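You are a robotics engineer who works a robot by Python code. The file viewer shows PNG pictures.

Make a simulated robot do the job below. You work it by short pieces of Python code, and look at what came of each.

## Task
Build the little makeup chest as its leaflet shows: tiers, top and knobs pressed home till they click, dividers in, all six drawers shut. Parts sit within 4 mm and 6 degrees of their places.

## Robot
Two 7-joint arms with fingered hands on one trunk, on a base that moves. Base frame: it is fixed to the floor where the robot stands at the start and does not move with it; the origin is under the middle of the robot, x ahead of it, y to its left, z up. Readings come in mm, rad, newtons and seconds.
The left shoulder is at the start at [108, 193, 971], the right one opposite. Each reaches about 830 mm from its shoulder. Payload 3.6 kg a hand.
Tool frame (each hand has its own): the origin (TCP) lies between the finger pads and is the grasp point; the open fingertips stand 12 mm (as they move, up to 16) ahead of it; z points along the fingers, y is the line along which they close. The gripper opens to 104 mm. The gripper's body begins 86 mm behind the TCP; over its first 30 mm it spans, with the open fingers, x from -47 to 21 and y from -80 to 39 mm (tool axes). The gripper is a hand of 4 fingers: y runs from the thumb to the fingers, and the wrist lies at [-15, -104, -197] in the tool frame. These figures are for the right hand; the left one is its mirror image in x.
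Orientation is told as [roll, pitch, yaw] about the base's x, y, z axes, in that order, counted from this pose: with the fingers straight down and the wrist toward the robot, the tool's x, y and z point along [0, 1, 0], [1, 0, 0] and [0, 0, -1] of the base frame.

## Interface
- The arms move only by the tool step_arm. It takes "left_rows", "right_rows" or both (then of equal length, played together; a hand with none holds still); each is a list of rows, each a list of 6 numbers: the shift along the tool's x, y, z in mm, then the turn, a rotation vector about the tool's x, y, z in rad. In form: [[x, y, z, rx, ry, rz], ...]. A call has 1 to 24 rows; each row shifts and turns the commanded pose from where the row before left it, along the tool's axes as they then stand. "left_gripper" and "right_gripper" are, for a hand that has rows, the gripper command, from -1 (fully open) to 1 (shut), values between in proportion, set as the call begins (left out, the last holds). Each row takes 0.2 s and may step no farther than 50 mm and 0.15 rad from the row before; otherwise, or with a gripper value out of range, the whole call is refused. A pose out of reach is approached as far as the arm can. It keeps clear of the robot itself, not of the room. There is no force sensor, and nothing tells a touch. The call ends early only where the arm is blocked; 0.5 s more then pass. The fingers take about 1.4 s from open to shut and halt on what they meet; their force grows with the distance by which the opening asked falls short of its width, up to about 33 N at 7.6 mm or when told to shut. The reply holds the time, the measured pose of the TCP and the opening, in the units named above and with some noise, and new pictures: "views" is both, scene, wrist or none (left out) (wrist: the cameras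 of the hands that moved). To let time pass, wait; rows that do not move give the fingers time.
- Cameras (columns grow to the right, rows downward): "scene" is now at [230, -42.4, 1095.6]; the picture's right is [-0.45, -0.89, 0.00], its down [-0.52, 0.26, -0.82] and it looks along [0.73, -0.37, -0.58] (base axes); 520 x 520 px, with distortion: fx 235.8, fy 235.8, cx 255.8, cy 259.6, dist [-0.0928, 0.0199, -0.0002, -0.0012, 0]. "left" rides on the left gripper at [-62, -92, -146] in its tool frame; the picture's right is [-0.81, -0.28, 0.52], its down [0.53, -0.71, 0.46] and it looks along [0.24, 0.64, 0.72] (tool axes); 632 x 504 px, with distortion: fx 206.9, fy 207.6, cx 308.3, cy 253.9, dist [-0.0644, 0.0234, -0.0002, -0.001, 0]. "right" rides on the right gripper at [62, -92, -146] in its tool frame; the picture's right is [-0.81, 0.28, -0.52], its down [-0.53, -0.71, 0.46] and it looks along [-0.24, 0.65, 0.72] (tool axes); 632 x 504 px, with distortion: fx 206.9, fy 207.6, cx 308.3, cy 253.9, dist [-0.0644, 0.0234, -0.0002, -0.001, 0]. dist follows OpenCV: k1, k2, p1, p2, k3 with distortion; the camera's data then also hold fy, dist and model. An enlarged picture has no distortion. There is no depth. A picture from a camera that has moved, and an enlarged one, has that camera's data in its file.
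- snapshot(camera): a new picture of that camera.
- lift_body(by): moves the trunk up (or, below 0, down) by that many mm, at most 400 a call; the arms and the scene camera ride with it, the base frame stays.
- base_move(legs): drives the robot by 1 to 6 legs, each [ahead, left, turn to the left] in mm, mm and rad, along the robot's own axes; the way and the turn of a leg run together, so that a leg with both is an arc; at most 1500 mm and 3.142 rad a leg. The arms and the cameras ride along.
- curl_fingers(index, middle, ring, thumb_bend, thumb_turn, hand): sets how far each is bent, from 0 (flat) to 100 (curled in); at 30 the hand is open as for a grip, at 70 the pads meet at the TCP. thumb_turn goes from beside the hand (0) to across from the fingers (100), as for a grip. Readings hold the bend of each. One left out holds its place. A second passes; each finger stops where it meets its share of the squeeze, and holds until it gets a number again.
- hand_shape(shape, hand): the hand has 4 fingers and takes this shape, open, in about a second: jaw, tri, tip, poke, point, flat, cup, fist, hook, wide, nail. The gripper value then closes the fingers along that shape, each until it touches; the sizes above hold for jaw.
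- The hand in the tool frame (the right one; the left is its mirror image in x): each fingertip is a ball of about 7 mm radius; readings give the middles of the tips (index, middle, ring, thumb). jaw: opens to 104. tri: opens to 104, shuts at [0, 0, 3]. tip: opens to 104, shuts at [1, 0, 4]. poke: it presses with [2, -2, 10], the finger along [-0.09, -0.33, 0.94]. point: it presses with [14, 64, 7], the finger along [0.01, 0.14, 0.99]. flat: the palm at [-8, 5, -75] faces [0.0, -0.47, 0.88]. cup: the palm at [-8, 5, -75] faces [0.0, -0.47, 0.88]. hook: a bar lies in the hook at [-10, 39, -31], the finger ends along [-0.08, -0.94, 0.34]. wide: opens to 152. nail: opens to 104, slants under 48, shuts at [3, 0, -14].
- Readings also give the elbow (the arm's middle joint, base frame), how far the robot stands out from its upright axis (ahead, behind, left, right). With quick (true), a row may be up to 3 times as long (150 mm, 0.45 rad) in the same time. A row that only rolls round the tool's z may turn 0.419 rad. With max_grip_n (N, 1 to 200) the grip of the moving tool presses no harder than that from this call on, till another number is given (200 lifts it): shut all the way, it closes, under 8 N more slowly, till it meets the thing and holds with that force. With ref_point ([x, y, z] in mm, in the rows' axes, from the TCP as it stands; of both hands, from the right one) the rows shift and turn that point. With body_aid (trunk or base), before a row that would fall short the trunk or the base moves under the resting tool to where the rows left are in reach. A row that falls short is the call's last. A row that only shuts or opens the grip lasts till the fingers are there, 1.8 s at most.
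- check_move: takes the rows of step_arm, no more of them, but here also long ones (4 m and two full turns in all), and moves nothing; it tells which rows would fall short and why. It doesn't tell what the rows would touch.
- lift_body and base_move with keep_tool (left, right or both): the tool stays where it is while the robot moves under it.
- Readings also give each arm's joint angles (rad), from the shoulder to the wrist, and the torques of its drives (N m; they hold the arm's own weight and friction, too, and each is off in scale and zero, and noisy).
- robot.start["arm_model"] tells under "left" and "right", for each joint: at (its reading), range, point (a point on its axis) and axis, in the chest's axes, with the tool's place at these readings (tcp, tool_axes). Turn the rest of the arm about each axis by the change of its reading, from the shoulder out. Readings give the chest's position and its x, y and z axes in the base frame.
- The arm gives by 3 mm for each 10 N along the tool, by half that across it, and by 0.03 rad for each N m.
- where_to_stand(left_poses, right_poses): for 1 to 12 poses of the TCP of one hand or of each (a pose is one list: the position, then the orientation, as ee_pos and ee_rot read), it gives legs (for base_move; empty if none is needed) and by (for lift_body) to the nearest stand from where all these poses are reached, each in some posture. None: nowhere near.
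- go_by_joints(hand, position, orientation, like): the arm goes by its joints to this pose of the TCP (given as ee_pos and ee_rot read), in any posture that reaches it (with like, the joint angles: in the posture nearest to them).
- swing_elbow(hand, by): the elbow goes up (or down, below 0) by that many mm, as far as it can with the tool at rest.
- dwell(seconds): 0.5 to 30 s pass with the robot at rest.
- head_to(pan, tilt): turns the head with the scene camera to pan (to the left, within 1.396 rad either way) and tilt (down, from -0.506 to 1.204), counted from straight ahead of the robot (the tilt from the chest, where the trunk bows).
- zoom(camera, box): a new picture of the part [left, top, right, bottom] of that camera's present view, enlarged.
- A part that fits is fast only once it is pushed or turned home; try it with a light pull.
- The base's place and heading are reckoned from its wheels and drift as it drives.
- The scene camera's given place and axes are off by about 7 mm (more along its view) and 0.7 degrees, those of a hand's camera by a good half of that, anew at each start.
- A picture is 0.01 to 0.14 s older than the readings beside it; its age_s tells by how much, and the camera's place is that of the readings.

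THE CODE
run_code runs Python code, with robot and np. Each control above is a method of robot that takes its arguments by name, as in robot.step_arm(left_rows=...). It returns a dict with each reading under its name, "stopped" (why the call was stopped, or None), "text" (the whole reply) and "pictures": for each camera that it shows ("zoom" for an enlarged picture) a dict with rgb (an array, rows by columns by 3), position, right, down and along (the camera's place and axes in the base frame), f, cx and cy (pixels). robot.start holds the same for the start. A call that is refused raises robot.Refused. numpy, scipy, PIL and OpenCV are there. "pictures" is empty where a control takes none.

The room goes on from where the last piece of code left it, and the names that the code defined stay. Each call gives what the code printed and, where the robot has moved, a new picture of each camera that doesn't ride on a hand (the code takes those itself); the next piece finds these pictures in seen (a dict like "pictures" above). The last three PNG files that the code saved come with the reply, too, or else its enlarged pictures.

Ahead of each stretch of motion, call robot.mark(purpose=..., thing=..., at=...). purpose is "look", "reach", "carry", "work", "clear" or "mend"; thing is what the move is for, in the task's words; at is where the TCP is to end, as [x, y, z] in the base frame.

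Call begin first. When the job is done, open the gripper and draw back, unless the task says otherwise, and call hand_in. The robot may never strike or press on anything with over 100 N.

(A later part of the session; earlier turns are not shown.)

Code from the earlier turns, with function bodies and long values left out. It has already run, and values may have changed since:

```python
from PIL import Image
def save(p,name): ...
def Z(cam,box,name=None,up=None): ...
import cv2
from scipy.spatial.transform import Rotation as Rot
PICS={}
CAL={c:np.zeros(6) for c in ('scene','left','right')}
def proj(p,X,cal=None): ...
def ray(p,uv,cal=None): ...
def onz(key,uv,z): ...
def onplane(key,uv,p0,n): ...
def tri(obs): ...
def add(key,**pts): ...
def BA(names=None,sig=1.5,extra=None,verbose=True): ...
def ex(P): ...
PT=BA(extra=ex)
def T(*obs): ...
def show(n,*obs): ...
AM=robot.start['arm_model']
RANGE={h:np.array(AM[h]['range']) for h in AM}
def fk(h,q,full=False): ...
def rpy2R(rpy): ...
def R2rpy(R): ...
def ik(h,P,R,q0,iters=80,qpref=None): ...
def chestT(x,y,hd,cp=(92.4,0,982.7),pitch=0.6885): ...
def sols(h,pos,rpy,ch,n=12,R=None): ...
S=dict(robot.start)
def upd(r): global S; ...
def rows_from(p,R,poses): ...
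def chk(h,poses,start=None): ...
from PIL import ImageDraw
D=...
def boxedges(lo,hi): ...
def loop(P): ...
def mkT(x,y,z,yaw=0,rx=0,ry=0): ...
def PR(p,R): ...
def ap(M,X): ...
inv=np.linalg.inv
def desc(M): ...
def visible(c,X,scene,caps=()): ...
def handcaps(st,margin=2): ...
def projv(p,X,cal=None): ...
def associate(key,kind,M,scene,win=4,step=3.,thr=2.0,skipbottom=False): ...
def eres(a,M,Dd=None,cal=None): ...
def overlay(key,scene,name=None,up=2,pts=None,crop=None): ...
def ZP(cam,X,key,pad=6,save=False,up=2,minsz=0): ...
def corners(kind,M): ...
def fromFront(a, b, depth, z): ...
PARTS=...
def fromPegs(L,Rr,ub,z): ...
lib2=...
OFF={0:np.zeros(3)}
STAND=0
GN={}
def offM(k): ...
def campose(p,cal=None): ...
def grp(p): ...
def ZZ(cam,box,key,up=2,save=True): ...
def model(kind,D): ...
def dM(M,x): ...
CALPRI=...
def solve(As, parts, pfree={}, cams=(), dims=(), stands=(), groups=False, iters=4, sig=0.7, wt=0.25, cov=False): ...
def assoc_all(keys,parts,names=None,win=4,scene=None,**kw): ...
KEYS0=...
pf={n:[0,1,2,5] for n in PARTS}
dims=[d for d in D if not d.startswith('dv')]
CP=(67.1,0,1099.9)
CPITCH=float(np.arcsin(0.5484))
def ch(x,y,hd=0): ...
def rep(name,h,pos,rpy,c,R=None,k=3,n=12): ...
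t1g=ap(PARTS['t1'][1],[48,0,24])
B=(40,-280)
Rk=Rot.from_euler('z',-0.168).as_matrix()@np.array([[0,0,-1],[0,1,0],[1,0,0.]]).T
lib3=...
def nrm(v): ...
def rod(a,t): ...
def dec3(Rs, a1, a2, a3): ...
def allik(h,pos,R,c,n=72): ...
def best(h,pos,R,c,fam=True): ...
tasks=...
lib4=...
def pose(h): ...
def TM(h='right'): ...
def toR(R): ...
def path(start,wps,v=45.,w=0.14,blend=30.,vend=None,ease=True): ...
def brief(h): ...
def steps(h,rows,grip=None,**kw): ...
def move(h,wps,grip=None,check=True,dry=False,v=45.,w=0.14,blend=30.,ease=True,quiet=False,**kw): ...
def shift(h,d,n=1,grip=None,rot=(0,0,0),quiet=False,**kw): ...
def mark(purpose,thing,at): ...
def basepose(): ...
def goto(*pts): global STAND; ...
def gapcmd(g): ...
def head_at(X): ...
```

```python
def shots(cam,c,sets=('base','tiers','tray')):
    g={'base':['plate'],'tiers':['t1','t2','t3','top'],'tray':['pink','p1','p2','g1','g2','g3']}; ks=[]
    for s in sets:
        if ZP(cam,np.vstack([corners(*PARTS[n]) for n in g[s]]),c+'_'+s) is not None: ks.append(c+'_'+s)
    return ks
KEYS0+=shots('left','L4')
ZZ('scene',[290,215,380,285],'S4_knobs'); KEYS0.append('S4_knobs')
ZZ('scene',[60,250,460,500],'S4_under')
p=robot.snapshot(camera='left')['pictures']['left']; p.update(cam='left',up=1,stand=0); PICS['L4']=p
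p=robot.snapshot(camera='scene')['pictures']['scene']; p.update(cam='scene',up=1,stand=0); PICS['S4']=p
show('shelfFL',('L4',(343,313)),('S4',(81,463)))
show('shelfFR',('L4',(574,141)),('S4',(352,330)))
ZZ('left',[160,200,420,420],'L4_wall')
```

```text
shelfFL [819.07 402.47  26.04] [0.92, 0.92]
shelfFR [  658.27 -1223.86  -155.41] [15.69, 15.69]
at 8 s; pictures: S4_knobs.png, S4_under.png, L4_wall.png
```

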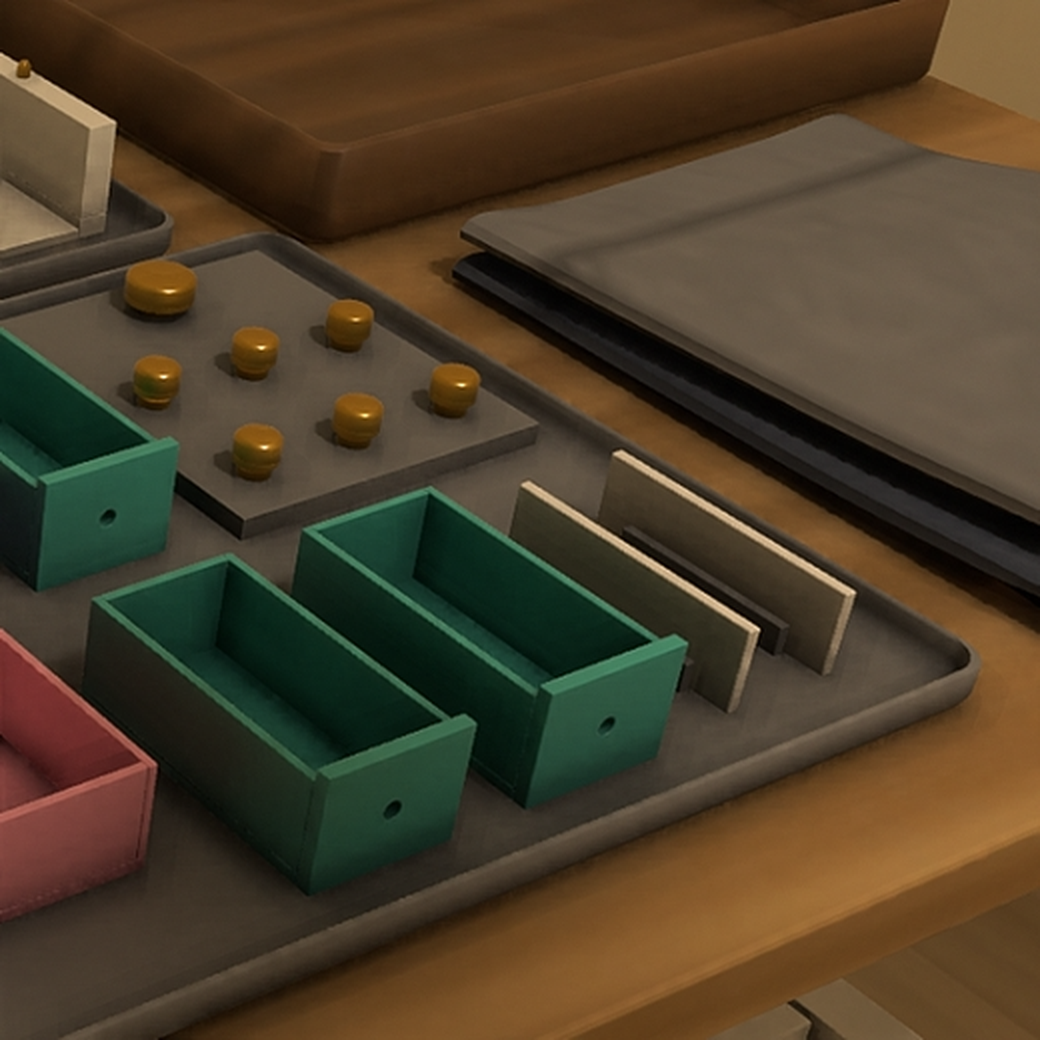

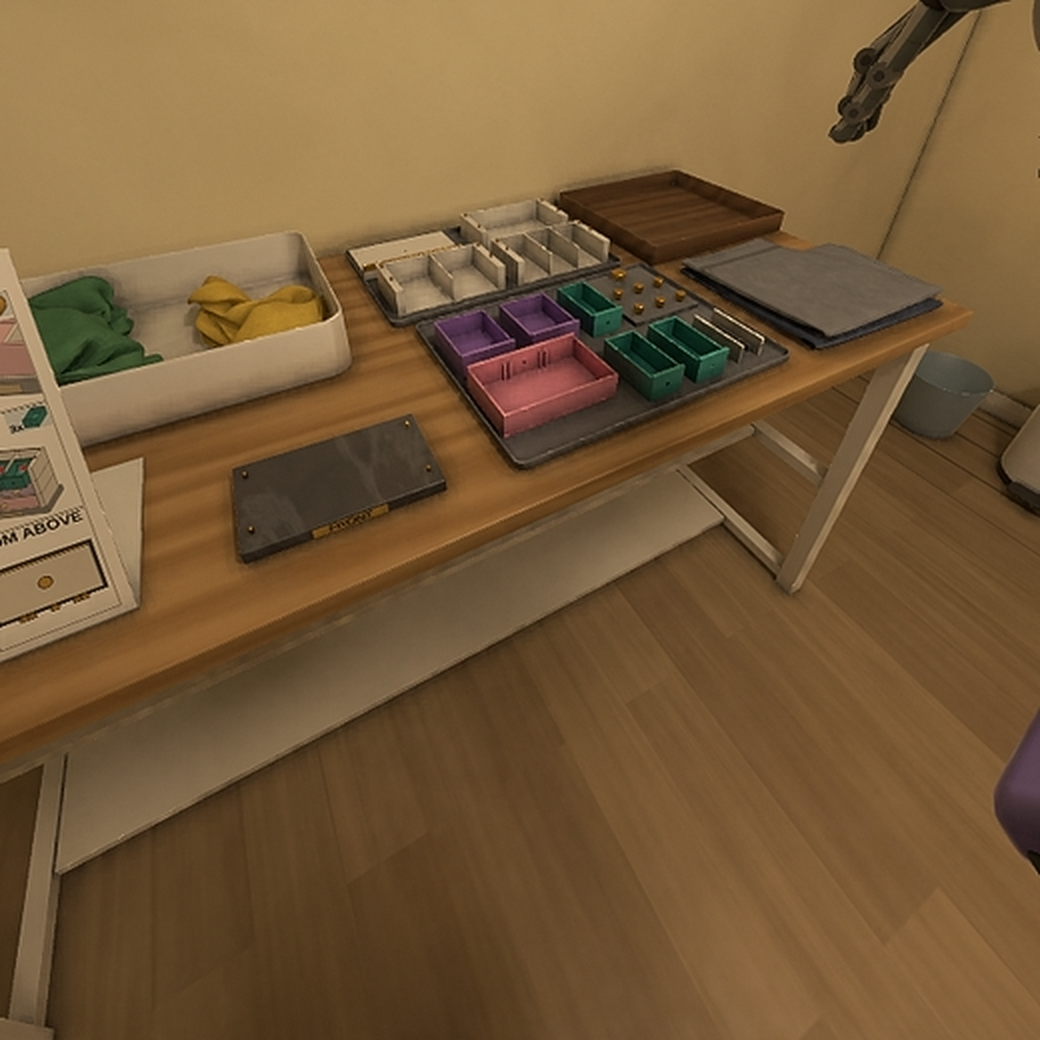

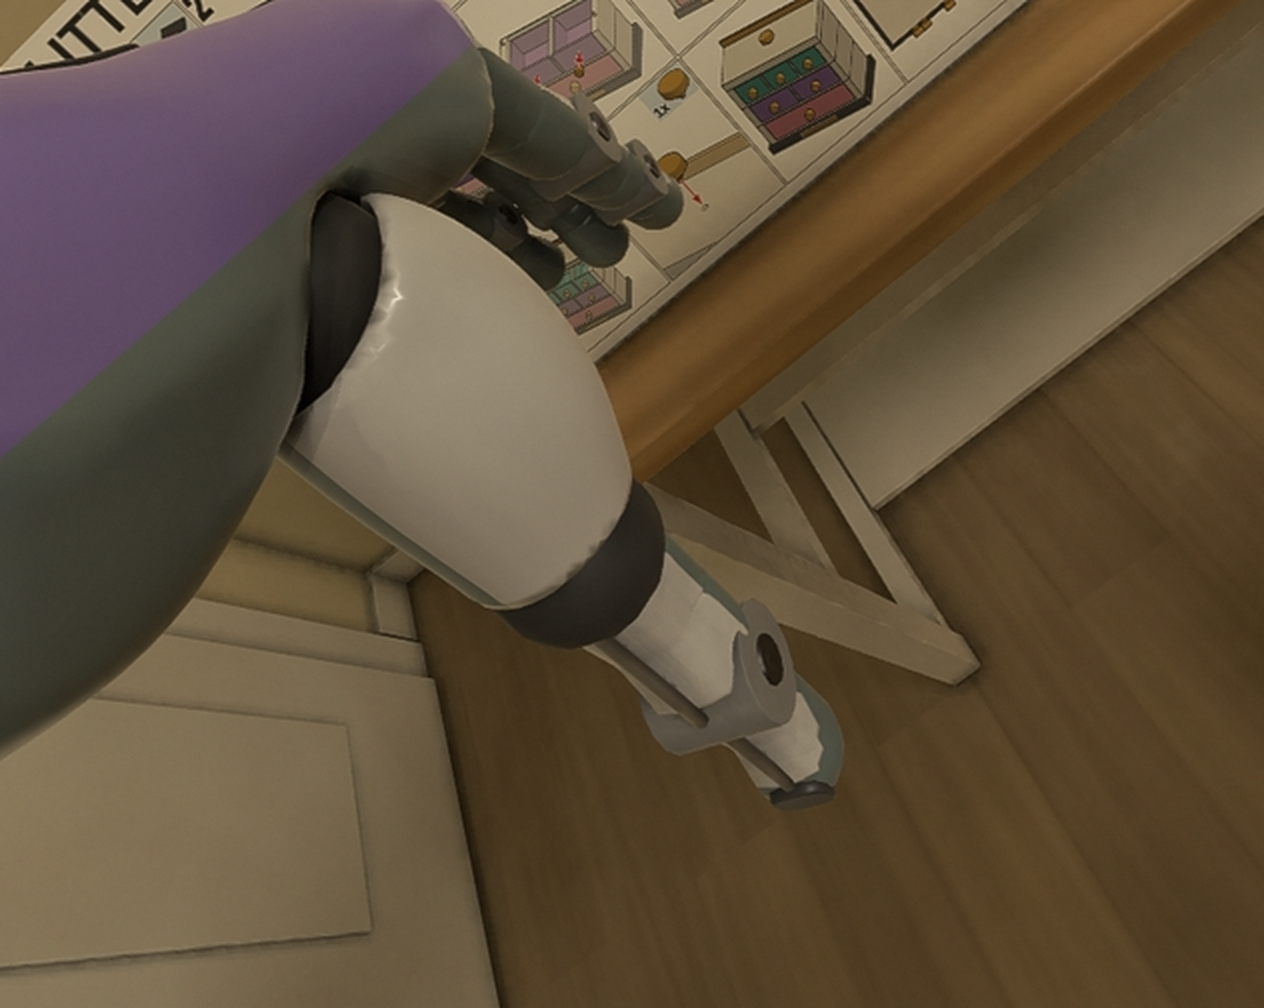

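```python
nT=np.array([np.cos(0.132),-np.sin(0.132),0])
for nm,X in (('skirting',onz('L4_wall',(409,581),0)),('skirt2',onz('S4_under',(850,398),0)),('table back',onz('L_tiers',(0,733),781.5)),('t1 back',ap(PARTS['t1'][1],[50,0,0])),('top far',ap(PARTS['top'][1],[-50,0,0])),('table front',onz('S2_base',(190,1036),781.5))): print(nm,X,round(X@nT,1))
As=assoc_all(KEYS0,PARTS,win=3)
o=solve(As,PARTS,pf,cams=['scene','left','right'],dims=dims,groups=True,iters=3); print(o['n'],o['med'],o['inl'])
def calrep(o):
    for c in CAL: print(c,CAL[c][:3],np.degrees(CAL[c][3:]),np.array([o['sd'].get(('c',c,i),0)*(1 if i<3 else 57.3) for i in range(6)]))
calrep(o)
for n in ('plate','t1'): print(n,desc(PARTS[n][1]))
mark('reach','bottom tier',[1052,-646,810])
goto((90,-290,0),(315,-430,0))
print(S['stands out'])
```

```text
skirting [1335.15 1108.      0.  ] 1177.7
skirt2 [  686.59 -1826.56     0.  ] 921.0
table back [1141.63 -295.79  781.5 ] 1170.6
t1 back [1053.83 -646.44  785.24] 1129.7
top far [1091.88 -433.7   784.95] 1139.5
table front [504.98 -27.56 781.5 ] 504.2
36283 0.13761669496661014 0.923380095361464
scene [-6.48 -4.16  3.41] [-0.46 -0.37  0.23] [0.36 2.11 1.4  0.02 0.04 0.03]
left [ 6.93 -1.52  0.45] [-0.23 -0.02 -0.3 ] [1.26 1.24 1.86 0.03 0.03 0.04]
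right [ 3.53 -0.65 -2.71] [-0.23 -0.26  0.35] [1.48 1.19 1.8  0.04 0.03 0.04]
plate p=[ 607.28 -131.01  781.82] rpy(deg)=[ 0.    0.   -9.57]
t1 p=[1004.24 -638.73  785.6 ] rpy(deg)=[ 0.    0.   -7.59]
legs [[90.0, -290.3, 0.0], [225.0, -140.0, 0.0]] base [ 309.4  -422.14    0.01] [306.8, -424.4, 0.01] None
[460.0, 280.0, 573.0, 550.0]
at 13 s; pictures: scene
```

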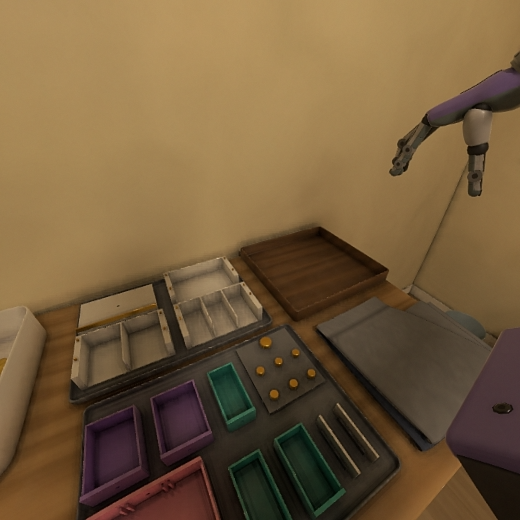

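```python
def localize(keys,names=None,wins=(12,7,3,2)):
    for win in wins:
        As=assoc_all(keys,PARTS,names=names,win=win)
        o=solve(As,PARTS,stands=[STAND],iters=2,sig=max(0.7,win/3))
    print('stand',STAND,OFF[STAND][:2],np.degrees(OFF[STAND][2]),o['n'],round(o['med'],2),round(o['inl'],2),'base',basepose())
K1=shots('scene','S5',('tiers','tray'))+shots('left','L5')+shots('right','R5',('tiers','tray'))
localize(K1)
overlay('S5_tiers',list(PARTS.values()))
ZZ('scene',[235,325,335,425],'S5_knobs'); ZZ('scene',[300,390,400,490],'S5_div')
```

```text
stand 1 [ 5.62 -4.66] -0.09988860603057849 16666 0.4 0.83 base [ 314.28 -427.34    0.  ]
at 13 s; pictures: S5_tiers.png, S5_knobs.png, S5_div.png
```

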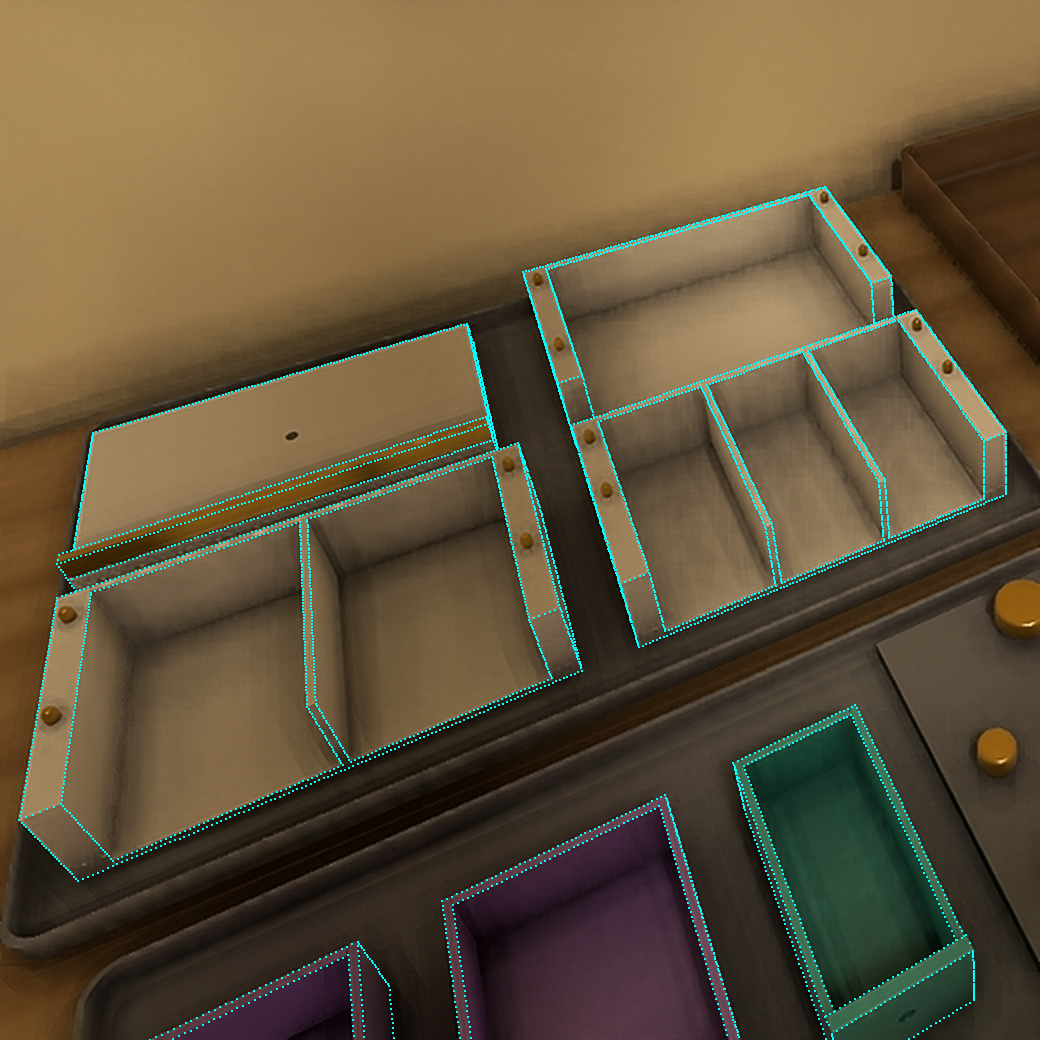

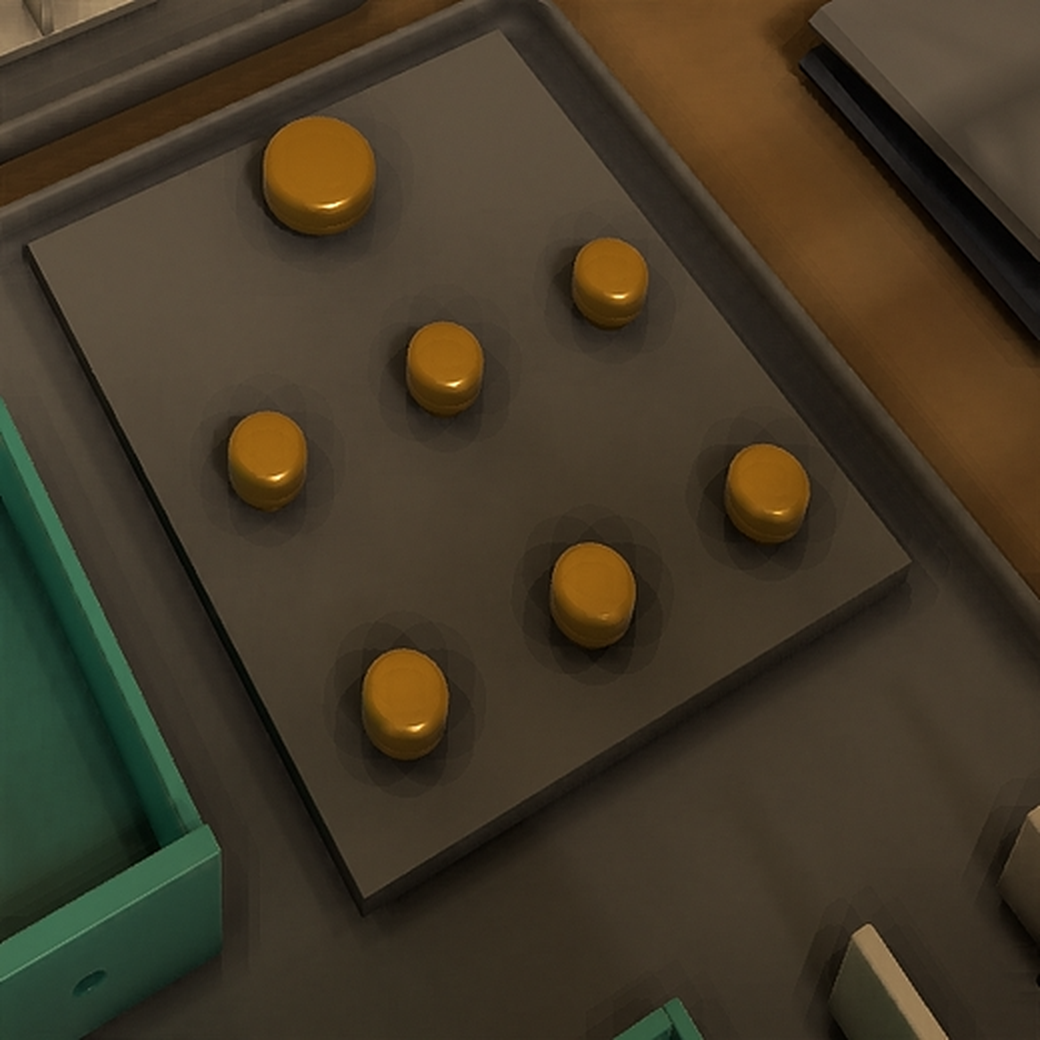

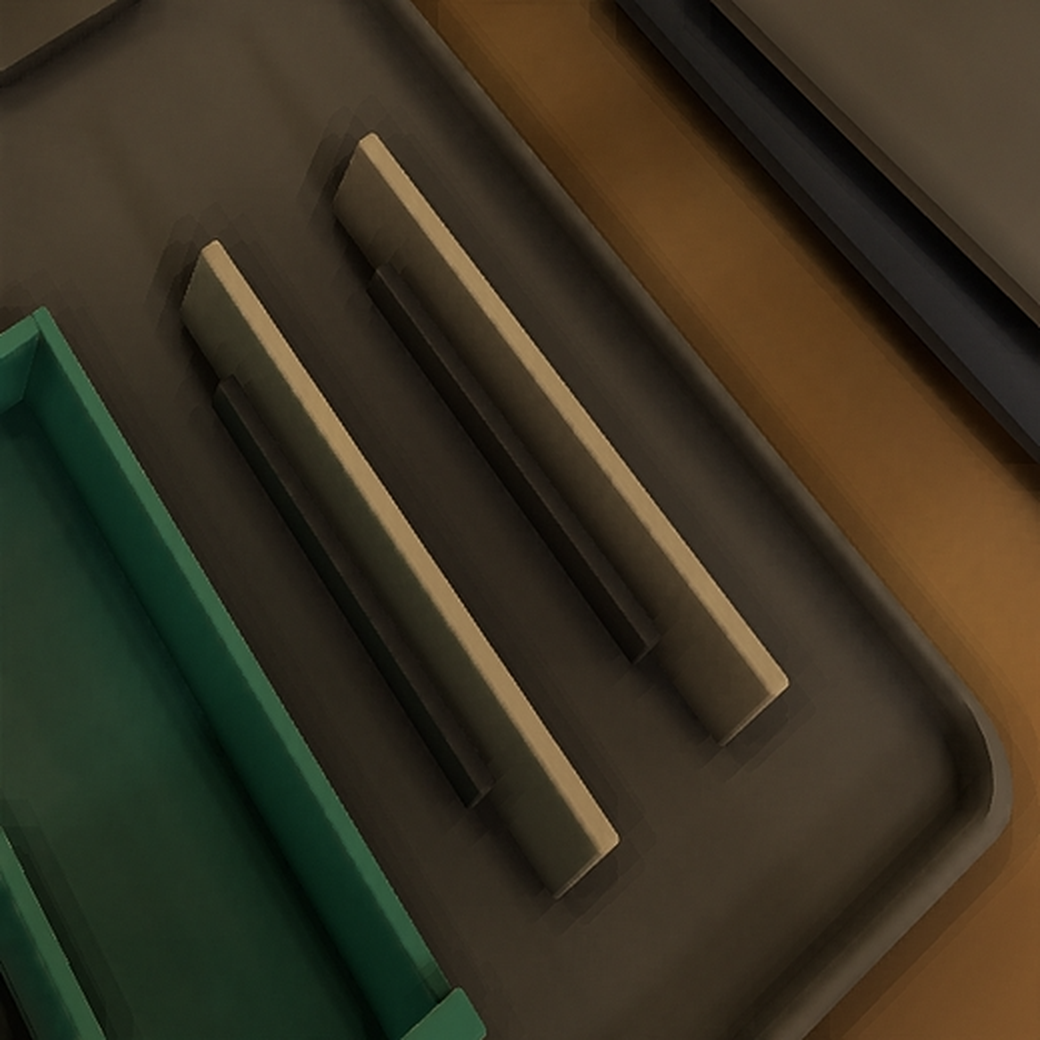

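```python
show('dv1 back',('S5_div',(211,244)),('S4_knobs',(526,483)),('S2_knobs',(591,432)))
show('dv1 front',('S5_div',(611,843)),('S4_knobs',(754,628)),('S2_knobs',(866,564)))
show('dv2 back',('S5_div',(367,137)),('S4_knobs',(618,452)),('S2_knobs',(691,405)))
show('dv2 front',('S5_div',(781,686)),('S4_knobs',(850,593)),('S2_knobs',(968,530)))
for n,a,b in (('k1',(406,692),(258,434)),('k2',(594,585),(359,404)),('k3',(769,483),(456,374)),('k4',(267,447),(157,365)),('k5',(445,356),(255,337)),('k6',(611,273),(351,309)),('kT',(320,163),(161,276))):
    show(n,('S5_knobs',a),('S4_knobs',b))
show('holderFL',('S5_knobs',(365,901)),('S4_knobs',(245,522)),('S2_knobs',(277,484)))
for i in '12':
    a,b=PT['dv%s back'%i],PT['dv%s front'%i]; c=(a+b)/2; PARTS['dv'+i]=('div',mkT(c[0],c[1],785.6,np.arctan2(*(a-b)[[1,0]]))); print(np.linalg.norm(a-b),c)
D['dvL']=float(np.linalg.norm(a-b)); D['dvH']=float(c[2]-785.6)
K1+=['S5_div','S5_knobs']
pf={n:[0,1,2,5] for n in PARTS}; dims=list(D)
As=assoc_all(KEYS0+K1,PARTS,win=2.5)
o=solve(As,PARTS,pf,cams=['scene','left','right'],dims=dims,stands=[1],groups=True,iters=3); print(o['n'],o['med'],o['inl']); calrep(o)
print({k:round(v,2) for k,v in D.items()})
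for n in ('plate','t1','dv1','dv2'): print(n,desc(PARTS[n][1]))
b=basepose(); print(b)
m,q,e=best('right',[860,-650,970],[0,0,-0.13],ch(*b)); print(m,q,e)
```

```text
dv1 back [ 580.23 -646.71  812.54] [0.12, 0.05, 0.17]
dv1 front [ 494.97 -635.29  812.89] [0.36, 0.49, 0.38]
dv2 back [ 575.44 -683.31  812.44] [0.22, 0.23, 0.45]
dv2 front [ 490.27 -671.9   812.72] [0.37, 0.25, 0.14]
k1 [ 651.84 -611.48  807.12] [0.29, 0.29]
k2 [ 646.5  -650.85  806.87] [0.16, 0.16]
k3 [ 641.51 -690.55  806.73] [0.12, 0.12]
k4 [ 701.65 -617.93  806.7 ] [0.21, 0.21]
k5 [ 696.53 -657.53  806.43] [0.23, 0.23]
k6 [ 690.52 -696.36  807.2 ] [0.08, 0.08]
kT [ 746.23 -664.38  805.94] [0.18, 0.18]
holderFL [ 634.14 -589.86  792.67] [0.36, 0.36, 0.63]
86.02409595715613 [ 537.6  -641.    812.71]
85.93498485145172 [ 532.85 -677.6   812.58]
54522 0.1543111048881194 0.9193353141850996
scene [-6.54 -4.    3.47] [-0.45 -0.39  0.21] [0.35 2.1  1.39 0.02 0.03 0.03]
left [ 7.   -1.44  0.45] [-0.24 -0.06 -0.32] [1.25 1.24 1.84 0.03 0.03 0.03]
right [ 3.72 -0.66 -2.75] [-0.19 -0.26  0.33] [1.47 1.17 1.78 0.03 0.03 0.03]
{'pW': np.float64(190.96), 'pD': np.float64(110.64), 'pH': np.float64(16.37), 'W': np.float64(179.82), 'Dp': np.float64(99.85), 'H': np.float64(43.17), 'ts': np.float64(11.92), 'tb': np.float64(3.46), 'tf': np.float64(2.96), 'td': np.float64(2.88), 'dD': np.float64(96.29), 'dh': np.float64(33.34), 'dhf': np.float64(37.32), 'dt': np.float64(2.9), 'dtf': np.float64(5.01), 'w1': np.float64(153.88), 'w2': np.float64(74.36), 'w3': np.float64(47.86), 'e': np.float64(-0.04), 'topH': np.float64(13.6), 'railH': np.float64(11.16), 'railT': np.float64(4.8), 'dvL': np.float64(86.15), 'dvH': np.float64(27.09), 'dvT': np.float64(3.86)}
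plate p=[ 607.4  -130.88  781.86] rpy(deg)=[ 0.    0.   -9.54]
t1 p=[1004.47 -638.42  785.97] rpy(deg)=[ 0.    0.   -7.56]
dv1 p=[ 537.82 -640.32  786.06] rpy(deg)=[ 0.    0.   -7.26]
dv2 p=[ 533.13 -676.95  786.06] rpy(deg)=[ 0.    0.   -7.26]
[ 314.38 -427.52    0.  ]
0.47738639594825427 [ 2.25  1.05 -1.42  2.04  1.14 -1.47  1.11] [ 579.71 -874.94 1110.29]
at 13 s; pictures: none, as the robot has not moved
```

```python
def jpath(h,q1):
    q0=np.array(S[h+'_joint angles']); c,Rc=ch(*basepose())
    for t in np.linspace(0,1,7):
        P,R,pts,_=fk(h,q0+(q1-q0)*t,True); print(round(t,2),np.round(c+Rc@P),np.round(c+Rc@pts[3]),np.round(c+Rc@pts[5]),round((c+Rc@P)@nT))
def gbj(h,p,R,like):
    M=inv(offM(STAND))@PR(p,toR(R)); r=upd(robot.go_by_joints(hand=h,position=[float(x) for x in M[:3,3]],orientation=[float(x) for x in R2rpy(M[:3,:3])],like=[float(x) for x in like])); brief(h); return r
tp=[900,-630,950]
m,q,e=best('right',tp,[0,0,-0.132],ch(*basepose())); print(m,q,e)
jpath('right',q)
```

```text
0.625997373359503 [ 2.3   0.93 -1.58  1.89  1.11 -1.36  1.14] [ 608.14 -851.04 1120.69]
0.0 [ 648. -904. 1124.] [ 277. -807. 1308.] [ 543. -919. 1320.] 762
0.17 [ 738. -901. 1127.] [ 280. -869. 1236.] [ 555. -960. 1241.] 851
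0.33 [ 817. -910. 1130.] [ 317. -912. 1166.] [ 602. -959. 1169.] 930
0.5 [ 890. -897. 1098.] [ 380. -932. 1112.] [ 669. -916. 1123.] 1001
0.67 [ 947. -828. 1039.] [ 460. -927. 1085.] [ 734. -840. 1109.] 1047
0.83 [ 954. -720.  982.] [ 540. -899. 1088.] [ 780. -740. 1122.] 1040
1.0 [ 900. -630.  950.] [ 608. -851. 1121.] [ 794. -631. 1147.] 975
at 13 s; pictures: none, as the robot has not moved
```

```python
mark('reach','bottom tier',[1052,-645,810])
gbj('right',tp,[0,0,-0.132],q)
K1+=shots('right','R6',('tiers','tray'))
ZZ('right',[0,0,632,504],'R6',1)
```

```text
right t 16.6 p [ 898.75 -630.15  949.9 ] rpy [-0.11 -0.11 -7.6 ] gap 103.9 q [ 2.35  0.93 -1.64  1.89  1.13 -1.34  1.16] elb [601.4, -847.7, 1130.5]
at 17 s; pictures: scene, R6.png
```

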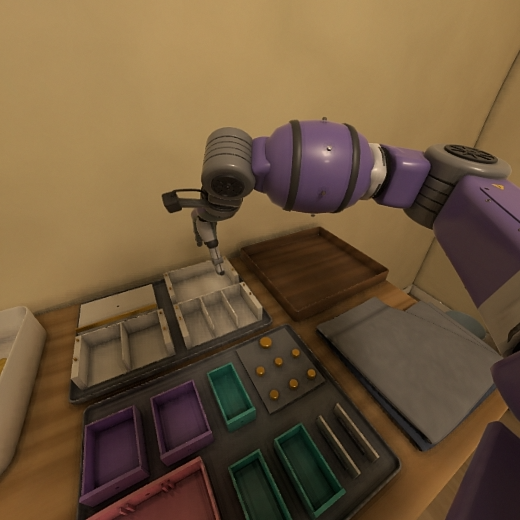

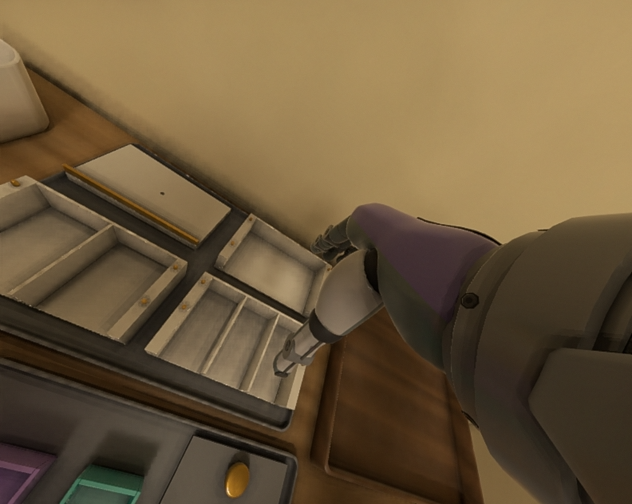

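```python
Mt=PARTS['t1'][1]; yaw1=np.arctan2(Mt[1,0],Mt[0,0])
g=ap(Mt,[48.2,0,22]); print(g)
move('right',[(g+[-8,1,52],[0,0,yaw1])],grip=gapcmd(34))
print(S['right_fingertips'],S['right_bend'])
K1+=shots('right','R7',('tiers',))
p,R=pose('right')
box=[p+R@np.array([x,y,z]) for x in(-45,30) for y in(-50,50) for z in(-70,60)]
ZP('right',box,'R7_h',save=True); ZP('scene',box,'S7_h',save=True); ZP('left',box,'L7_h',save=True)
```

```text
[1052.25 -644.76  807.97]
right t 18.3 p [1046.52 -643.79  859.1 ] rpy [ 0.17  0.23 -7.49] gap 33.4 q [ 2.12  0.57 -1.64  1.08  1.14 -1.    0.8 ] elb [674.3, -758.3, 1081.2] 
[[6.3, 21.7, 3.5], [-10.5, 23.9, 4.5], [-26.9, 25.3, 0.1], [1.1, -20.5, 1.9]] [59.0, 58.0, 57.0, 57.0, 100.0]
at 18 s; pictures: scene, R7_h.png, S7_h.png, L7_h.png
```

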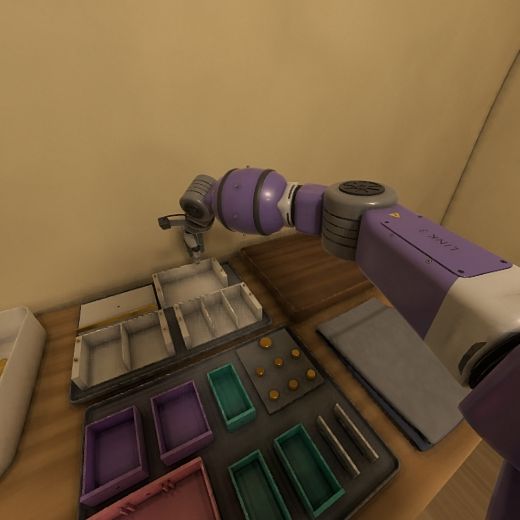

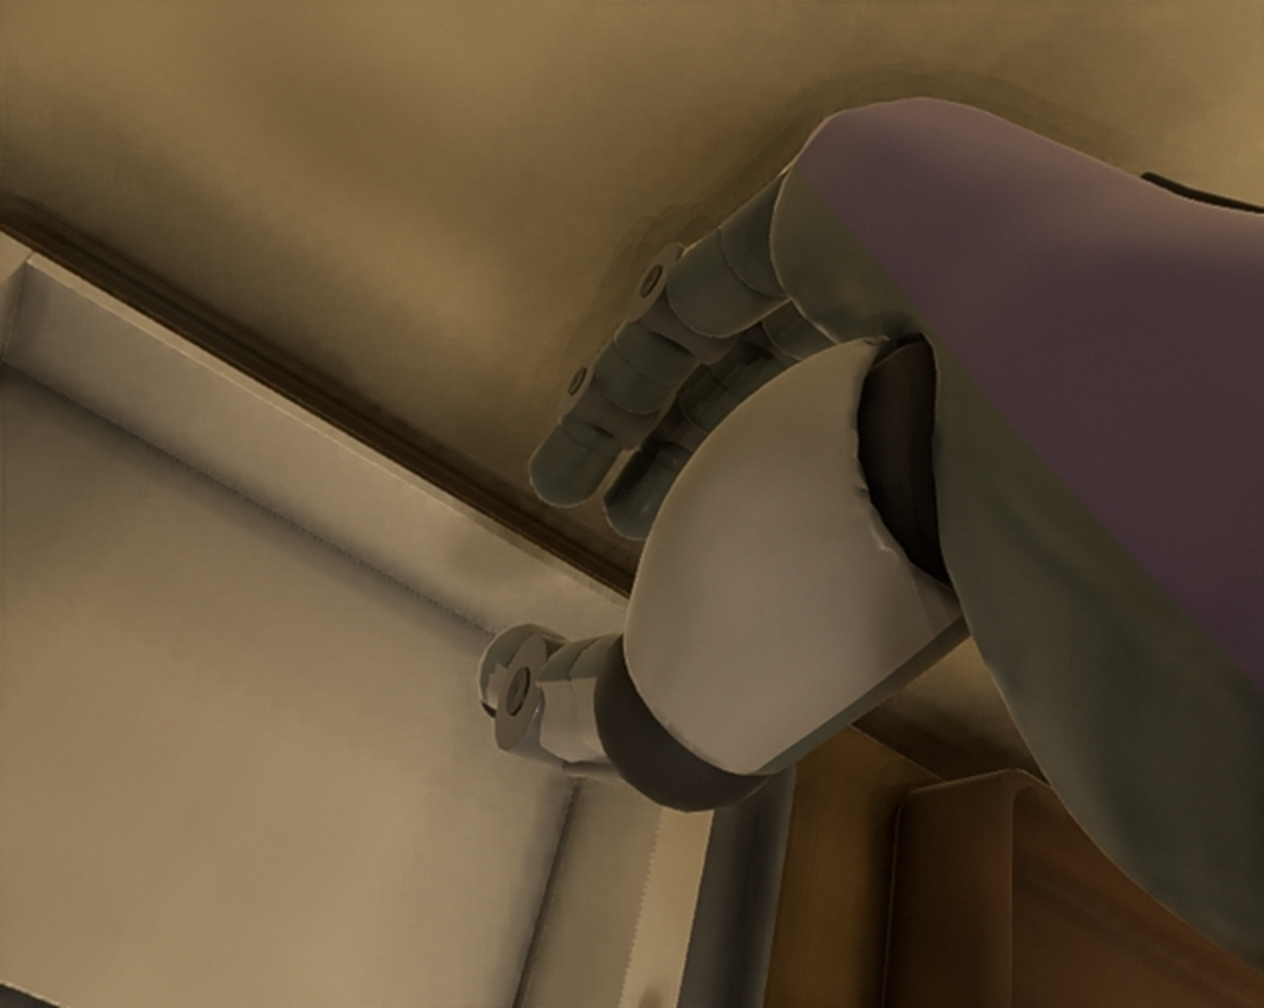

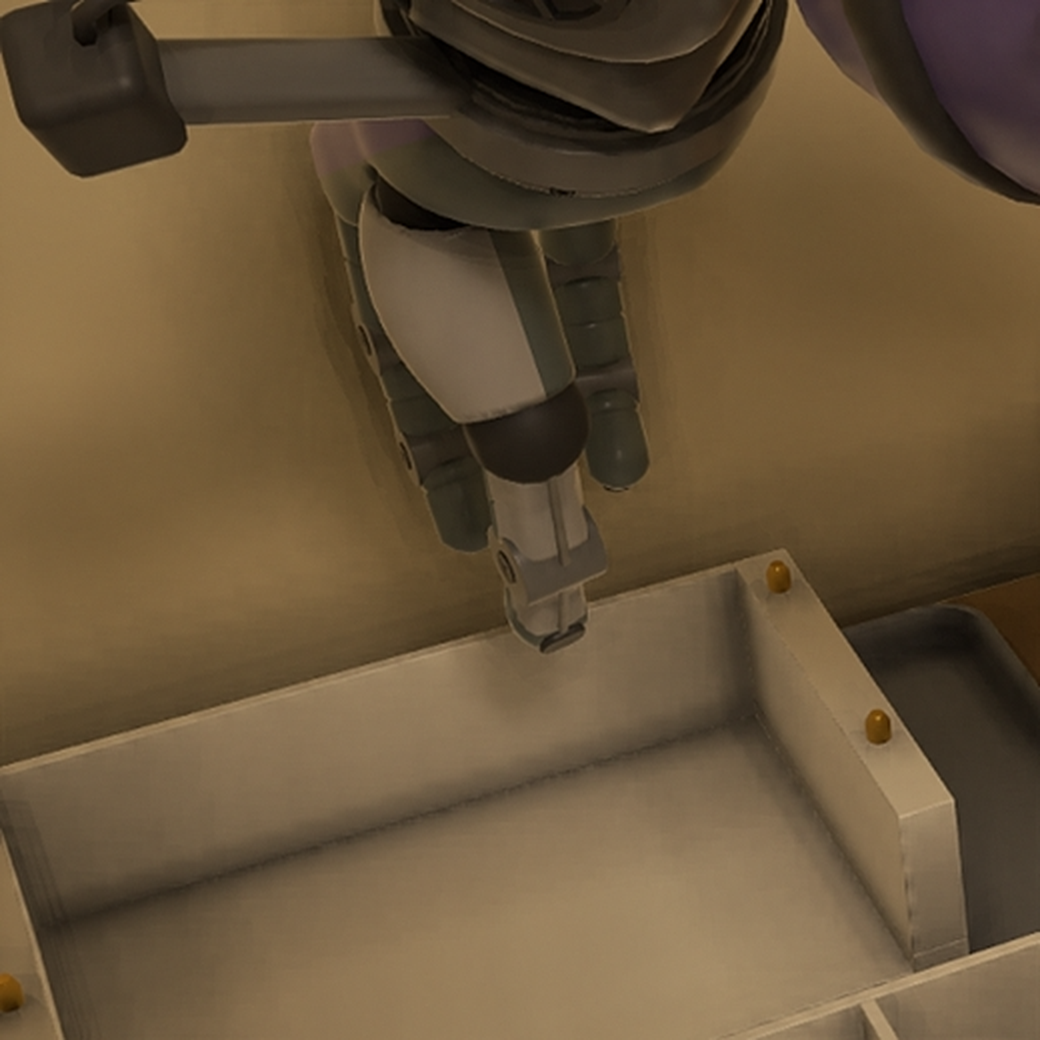

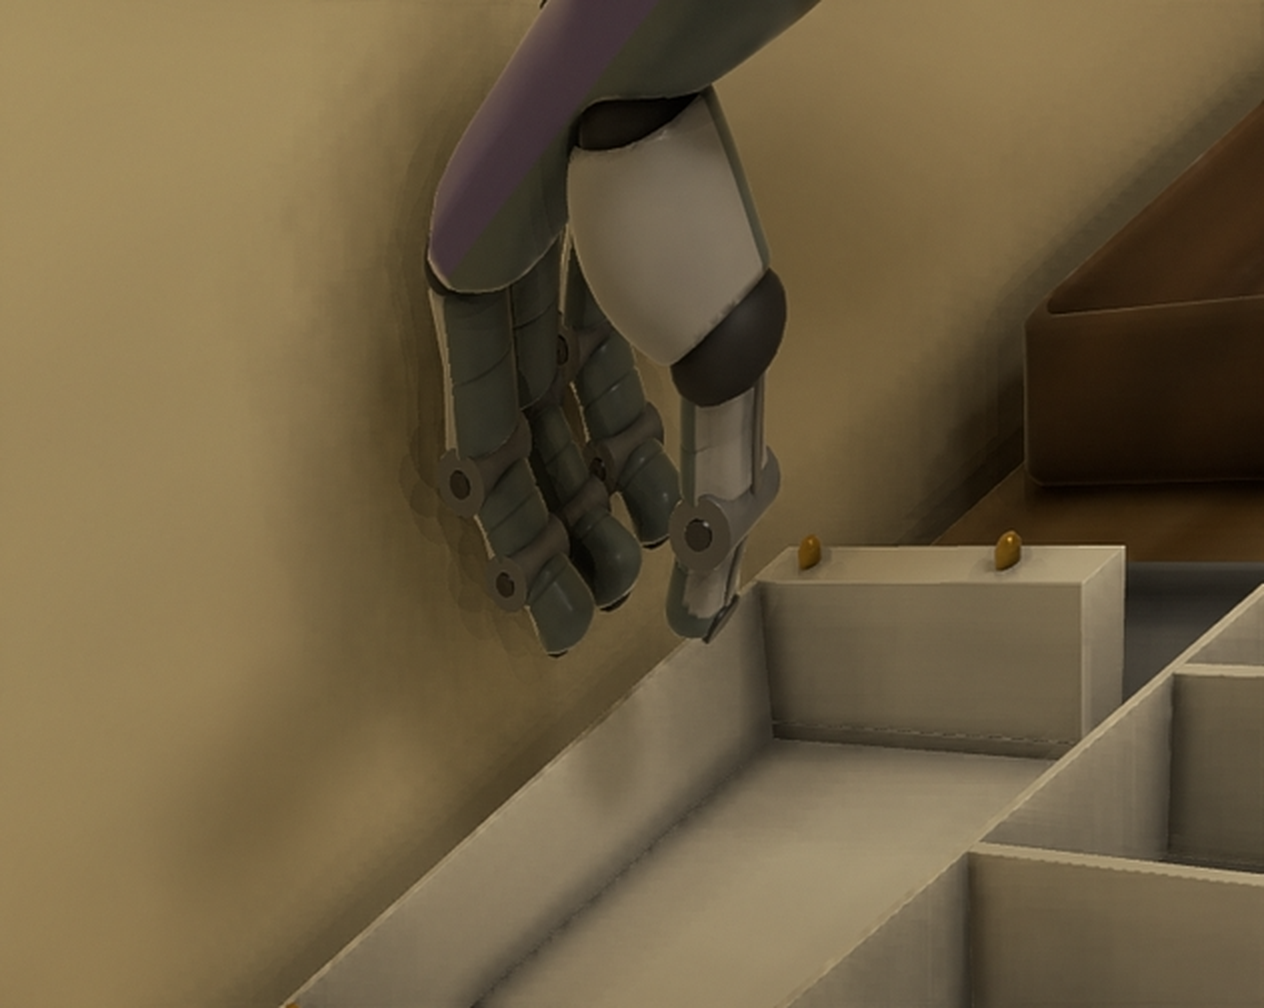

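```python
Ti=inv(TM())
for n,o in (('PIP',[(652,280),(364,342),(459,483)]),('DIP',[(577,381),(405,456),(504,584)]),('IP',[(517,690),(506,568),(698,536)])):
    X,r=tri(zip(['R7_h','S7_h','L7_h'],o)); print(n,ap(Ti,X),r)
def balls(key,h='right',crop=None,name=None,extra=(),up=3,scene=()):
    p=PICS[key]; st=p['st']; M=offM(p['stand'])@PR(st[h+'_ee_pos'],rpy2R(st[h+'_ee_rot'])); c,Rc=campose(p)
    overlay(key,list(scene),'tmp_.png',up=up); im=Image.open('tmp_.png').copy(); dr=ImageDraw.Draw(im); allp=[]
    for X,rad in [(x,7) for x in ap(M,st[h+'_fingertips'])]+list(extra):
        d=nrm(X-c); a=nrm(np.cross(d,[0.1,0.2,1])); b=np.cross(d,a); t=np.linspace(0,2*np.pi,40)
        uv=(projv(p,X+rad*(np.cos(t)[:,None]*a+np.sin(t)[:,None]*b))+0.5)*up-0.5; allp.append(uv)
        for u,v in uv: dr.rectangle([u-.6,v-.6,u+.6,v+.6],fill=(255,60,0))
    import os; os.remove('tmp_.png')
    A=np.vstack(allp); cx,cy=(A.min(0)+A.max(0))/2
    return im.crop([int(cx-250),int(cy-250),int(cx+250),int(cy+250)])
def strip(ims,name):
    W=sum(i.width for i in ims); H=max(i.height for i in ims); o=Image.new('RGB',(W,H)); x=0
    for i in ims: o.paste(i,(x,0)); x+=i.width
    o.save(name)
strip([balls(k) for k in ('R7_h','S7_h','L7_h')],'a.png')
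```

```text
PIP [ 14.07  33.4  -36.39] [0.21, 0.55, 0.52]
DIP [ 11.75  26.7  -11.96] [0.3, 0.45, 0.45]
IP [  6.13 -33.93 -18.65] [0.46, 0.17, 0.3]
at 18 s; pictures: a.png
```

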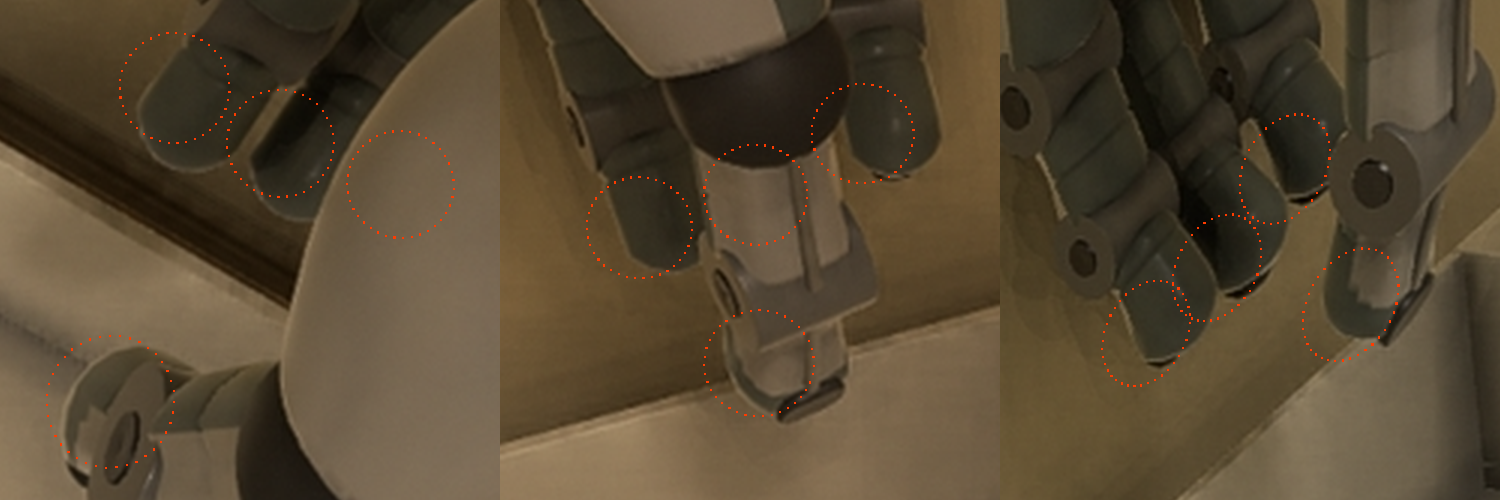

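```python
M=TM(); tips=ap(M,S['right_fingertips'])
offs={0:{'R7_h':(17,32),'S7_h':(29,-3),'L7_h':(23,-18)},1:{'R7_h':(22,26),'L7_h':(22,-18)},2:{'S7_h':(30,-4),'L7_h':(24,-14)},3:{'R7_h':(12,0),'S7_h':(30,-4),'L7_h':(22,-16)}}
for i,o in offs.items():
    X,r=tri([(k,proj(PICS[k],tips[i])+np.array(d)*2/3) for k,d in o.items()]); print(i,X-tips[i],M[:3,:3].T@(X-tips[i]),r)
for c,k in (('scene','S7_h'),('left','L7_h'),('right','R7_h')):
    print(c,'correction in world',campose(PICS[k])[1]@CAL[c][:3])
```

```text
0 [-3.38 -2.8   0.95] [-3.22 -2.99 -0.95] [0.49, 0.31, 0.51]
1 [-2.31 -3.35  0.53] [-3.62 -1.85 -0.54] [0.35, 0.35]
2 [-1.2  -4.06 -0.48] [-4.18 -0.66  0.47] [0.24, 0.24]
3 [ 0.05 -3.37 -0.83] [-3.34  0.5   0.82] [1.74, 0.68, 1.11]
scene correction in world [7.95 2.39 1.34]
left correction in world [-2.36 -5.92 -3.26]
right correction in world [-0.52 -1.97  4.2 ]
at 18 s; pictures: none, as the robot has not moved
```

```python
CALMEAN={c:np.zeros(6) for c in CAL}
lib2b=lib2[lib2.index('def solve'):lib2.index('GSIG=[')].replace("b[j]-=CAL[n][i]/s**2","b[j]-=(CAL[n][i]-CALMEAN[n][i])/s**2")
exec(lib2b)
dw=M[:3,:3]@np.array([3.4,1.2,0]); print(dw)
for c,k in (('scene','S7_h'),('left','L7_h'),('right','R7_h')):
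    CAL[c][:3]+=campose(PICS[k])[1].T@dw
for n in PARTS: PARTS[n]=(PARTS[n][0],dM(PARTS[n][1],list(dw)+[0,0,0]))
CALMEAN['right'][:3]=CAL['right'][:3]; CALPRI['right'][:3]=0.8
K1+=['R7_h','S7_h','L7_h']
for win in (3,2):
    As=assoc_all(KEYS0+K1,PARTS,win=win)
    o=solve(As,PARTS,pf,cams=['scene','left','right'],dims=dims,stands=[1],groups=True,iters=2); print(o['n'],o['med'],o['inl'])
calrep(o)
for g_ in GN: print(g_,GN[g_][:3],np.degrees(GN[g_][3:]))
for n in ('plate','t1'): print(n,desc(PARTS[n][1]))
print(OFF)
strip([balls(k,scene=[PARTS['t1']]) for k in ('R7_h','S7_h','L7_h')],'a.png')
```

```text
[1.63 3.21 0.01]
59238 0.17314927943229957 0.8957763597690671
58814 0.15988280525152784 0.9290135001870303
scene [-9.11 -4.17  3.62] [-0.45 -0.41  0.18] [0.33 0.69 0.51 0.02 0.02 0.02]
left [ 4.98 -1.19  1.79] [-0.26 -0.07 -0.33] [0.49 0.48 0.62 0.02 0.02 0.02]
right [ 2.64 -3.14 -2.23] [-0.17 -0.28  0.32] [0.52 0.46 0.6  0.02 0.02 0.02]
('scene', 3) [ 0.03 -0.19 -0.11] [-0.01  0.02  0.  ]
('left', 0.0) [-0.4  -0.06 -0.71] [0.02 0.03 0.  ]
('scene', 1.6) [-0.06 -0.06 -0.04] [ 0.03 -0.02 -0.03]
('right', 0.0) [-0.43 -0.08  0.2 ] [-0.01 -0.09  0.03]
('scene', 5.3) [ 0.1  -0.19  0.08] [-0.    0.01  0.01]
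('left', 5.3) [ 0.25 -0.42  0.72] [-0.01  0.   -0.03]
('right', 5.3) [ 0.17  0.1  -0.12] [-0.04  0.05 -0.04]
('scene', 7.8) [ 0.02  0.07 -0.07] [0.   0.01 0.  ]
('left', 7.8) [ 0.1   0.2  -0.23] [ 0.04  0.03 -0.01]
('scene', 12.7) [-0.03  0.38  0.15] [-0.01  0.    0.02]
('left', 12.7) [0.14 0.16 0.11] [-0.02 -0.04  0.03]
('right', 12.7) [-0.13  0.16  0.04] [ 0.01  0.   -0.02]
('right', 16.6) [ 0.53 -0.28 -0.02] [0.06 0.02 0.01]
('scene', 18.3) [-0.07 -0.01  0.  ] [-0.   -0.02  0.  ]
('left', 18.3) [-0.07  0.11  0.11] [-0.03 -0.03  0.  ]
('right', 18.3) [-0.05  0.11 -0.06] [-0.03  0.01  0.03]
plate p=[ 608.78 -128.53  782.29] rpy(deg)=[ 0.    0.   -9.54]
t1 p=[1005.76 -635.58  786.37] rpy(deg)=[ 0.    0.   -7.52]
{0: array([0., 0., 0.]), 1: array([ 5.73, -4.25, -0.  ])}
at 18 s; pictures: a.png
```

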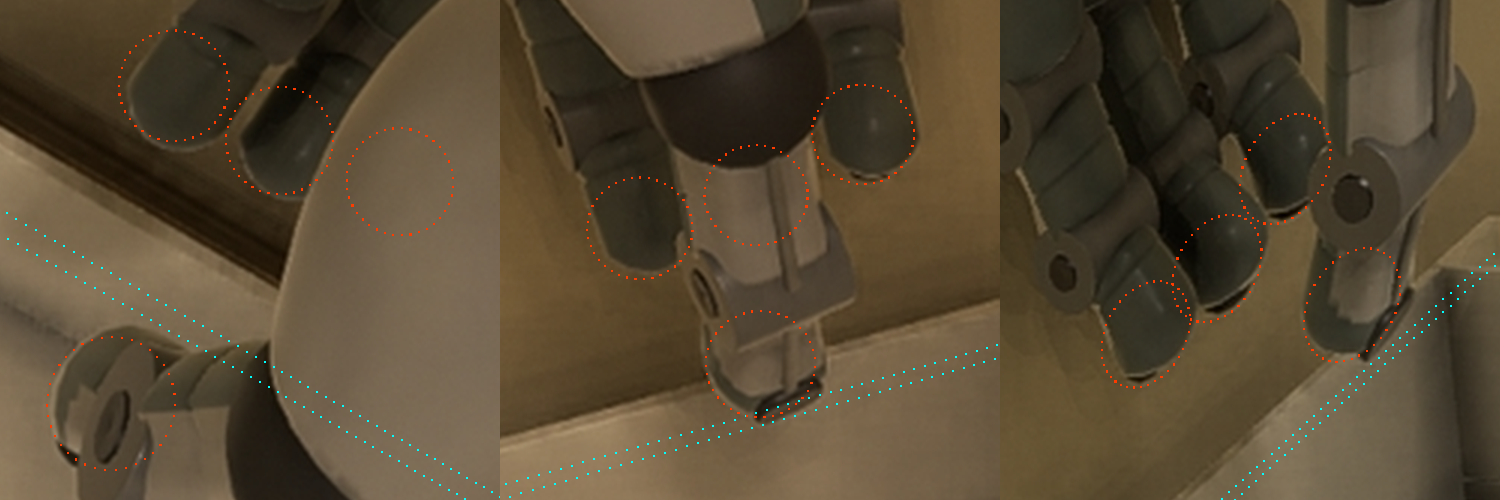

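```python
sc=list(PARTS.values())
overlay('S7_h',sc); overlay('R7_tiers',sc)
for k in ('R6_tiers','S5_tiers','R7_h','S7_h','L7_h','R7_tiers'):
    for a in assoc_all([k],PARTS,names=['t1','t3','t2'],win=3): print(k,a['part'],len(a['ids']),np.median(np.abs(eres(a,PARTS[a['part']][1]))).round(2))
```

```text
R6_tiers t1 315 0.54
R6_tiers t3 507 0.15
R6_tiers t2 429 0.2
S5_tiers t1 336 0.18
S5_tiers t3 631 0.11
S5_tiers t2 545 0.13
R7_h t1 6 1.79
S7_h t1 58 1.38
S7_h t3 36 0.12
L7_h t1 73 0.9
L7_h t3 122 0.09
R7_tiers t1 144 1.45
R7_tiers t3 201 0.33
R7_tiers t2 31 0.24
at 18 s; pictures: S7_h.png, R7_tiers.png
```

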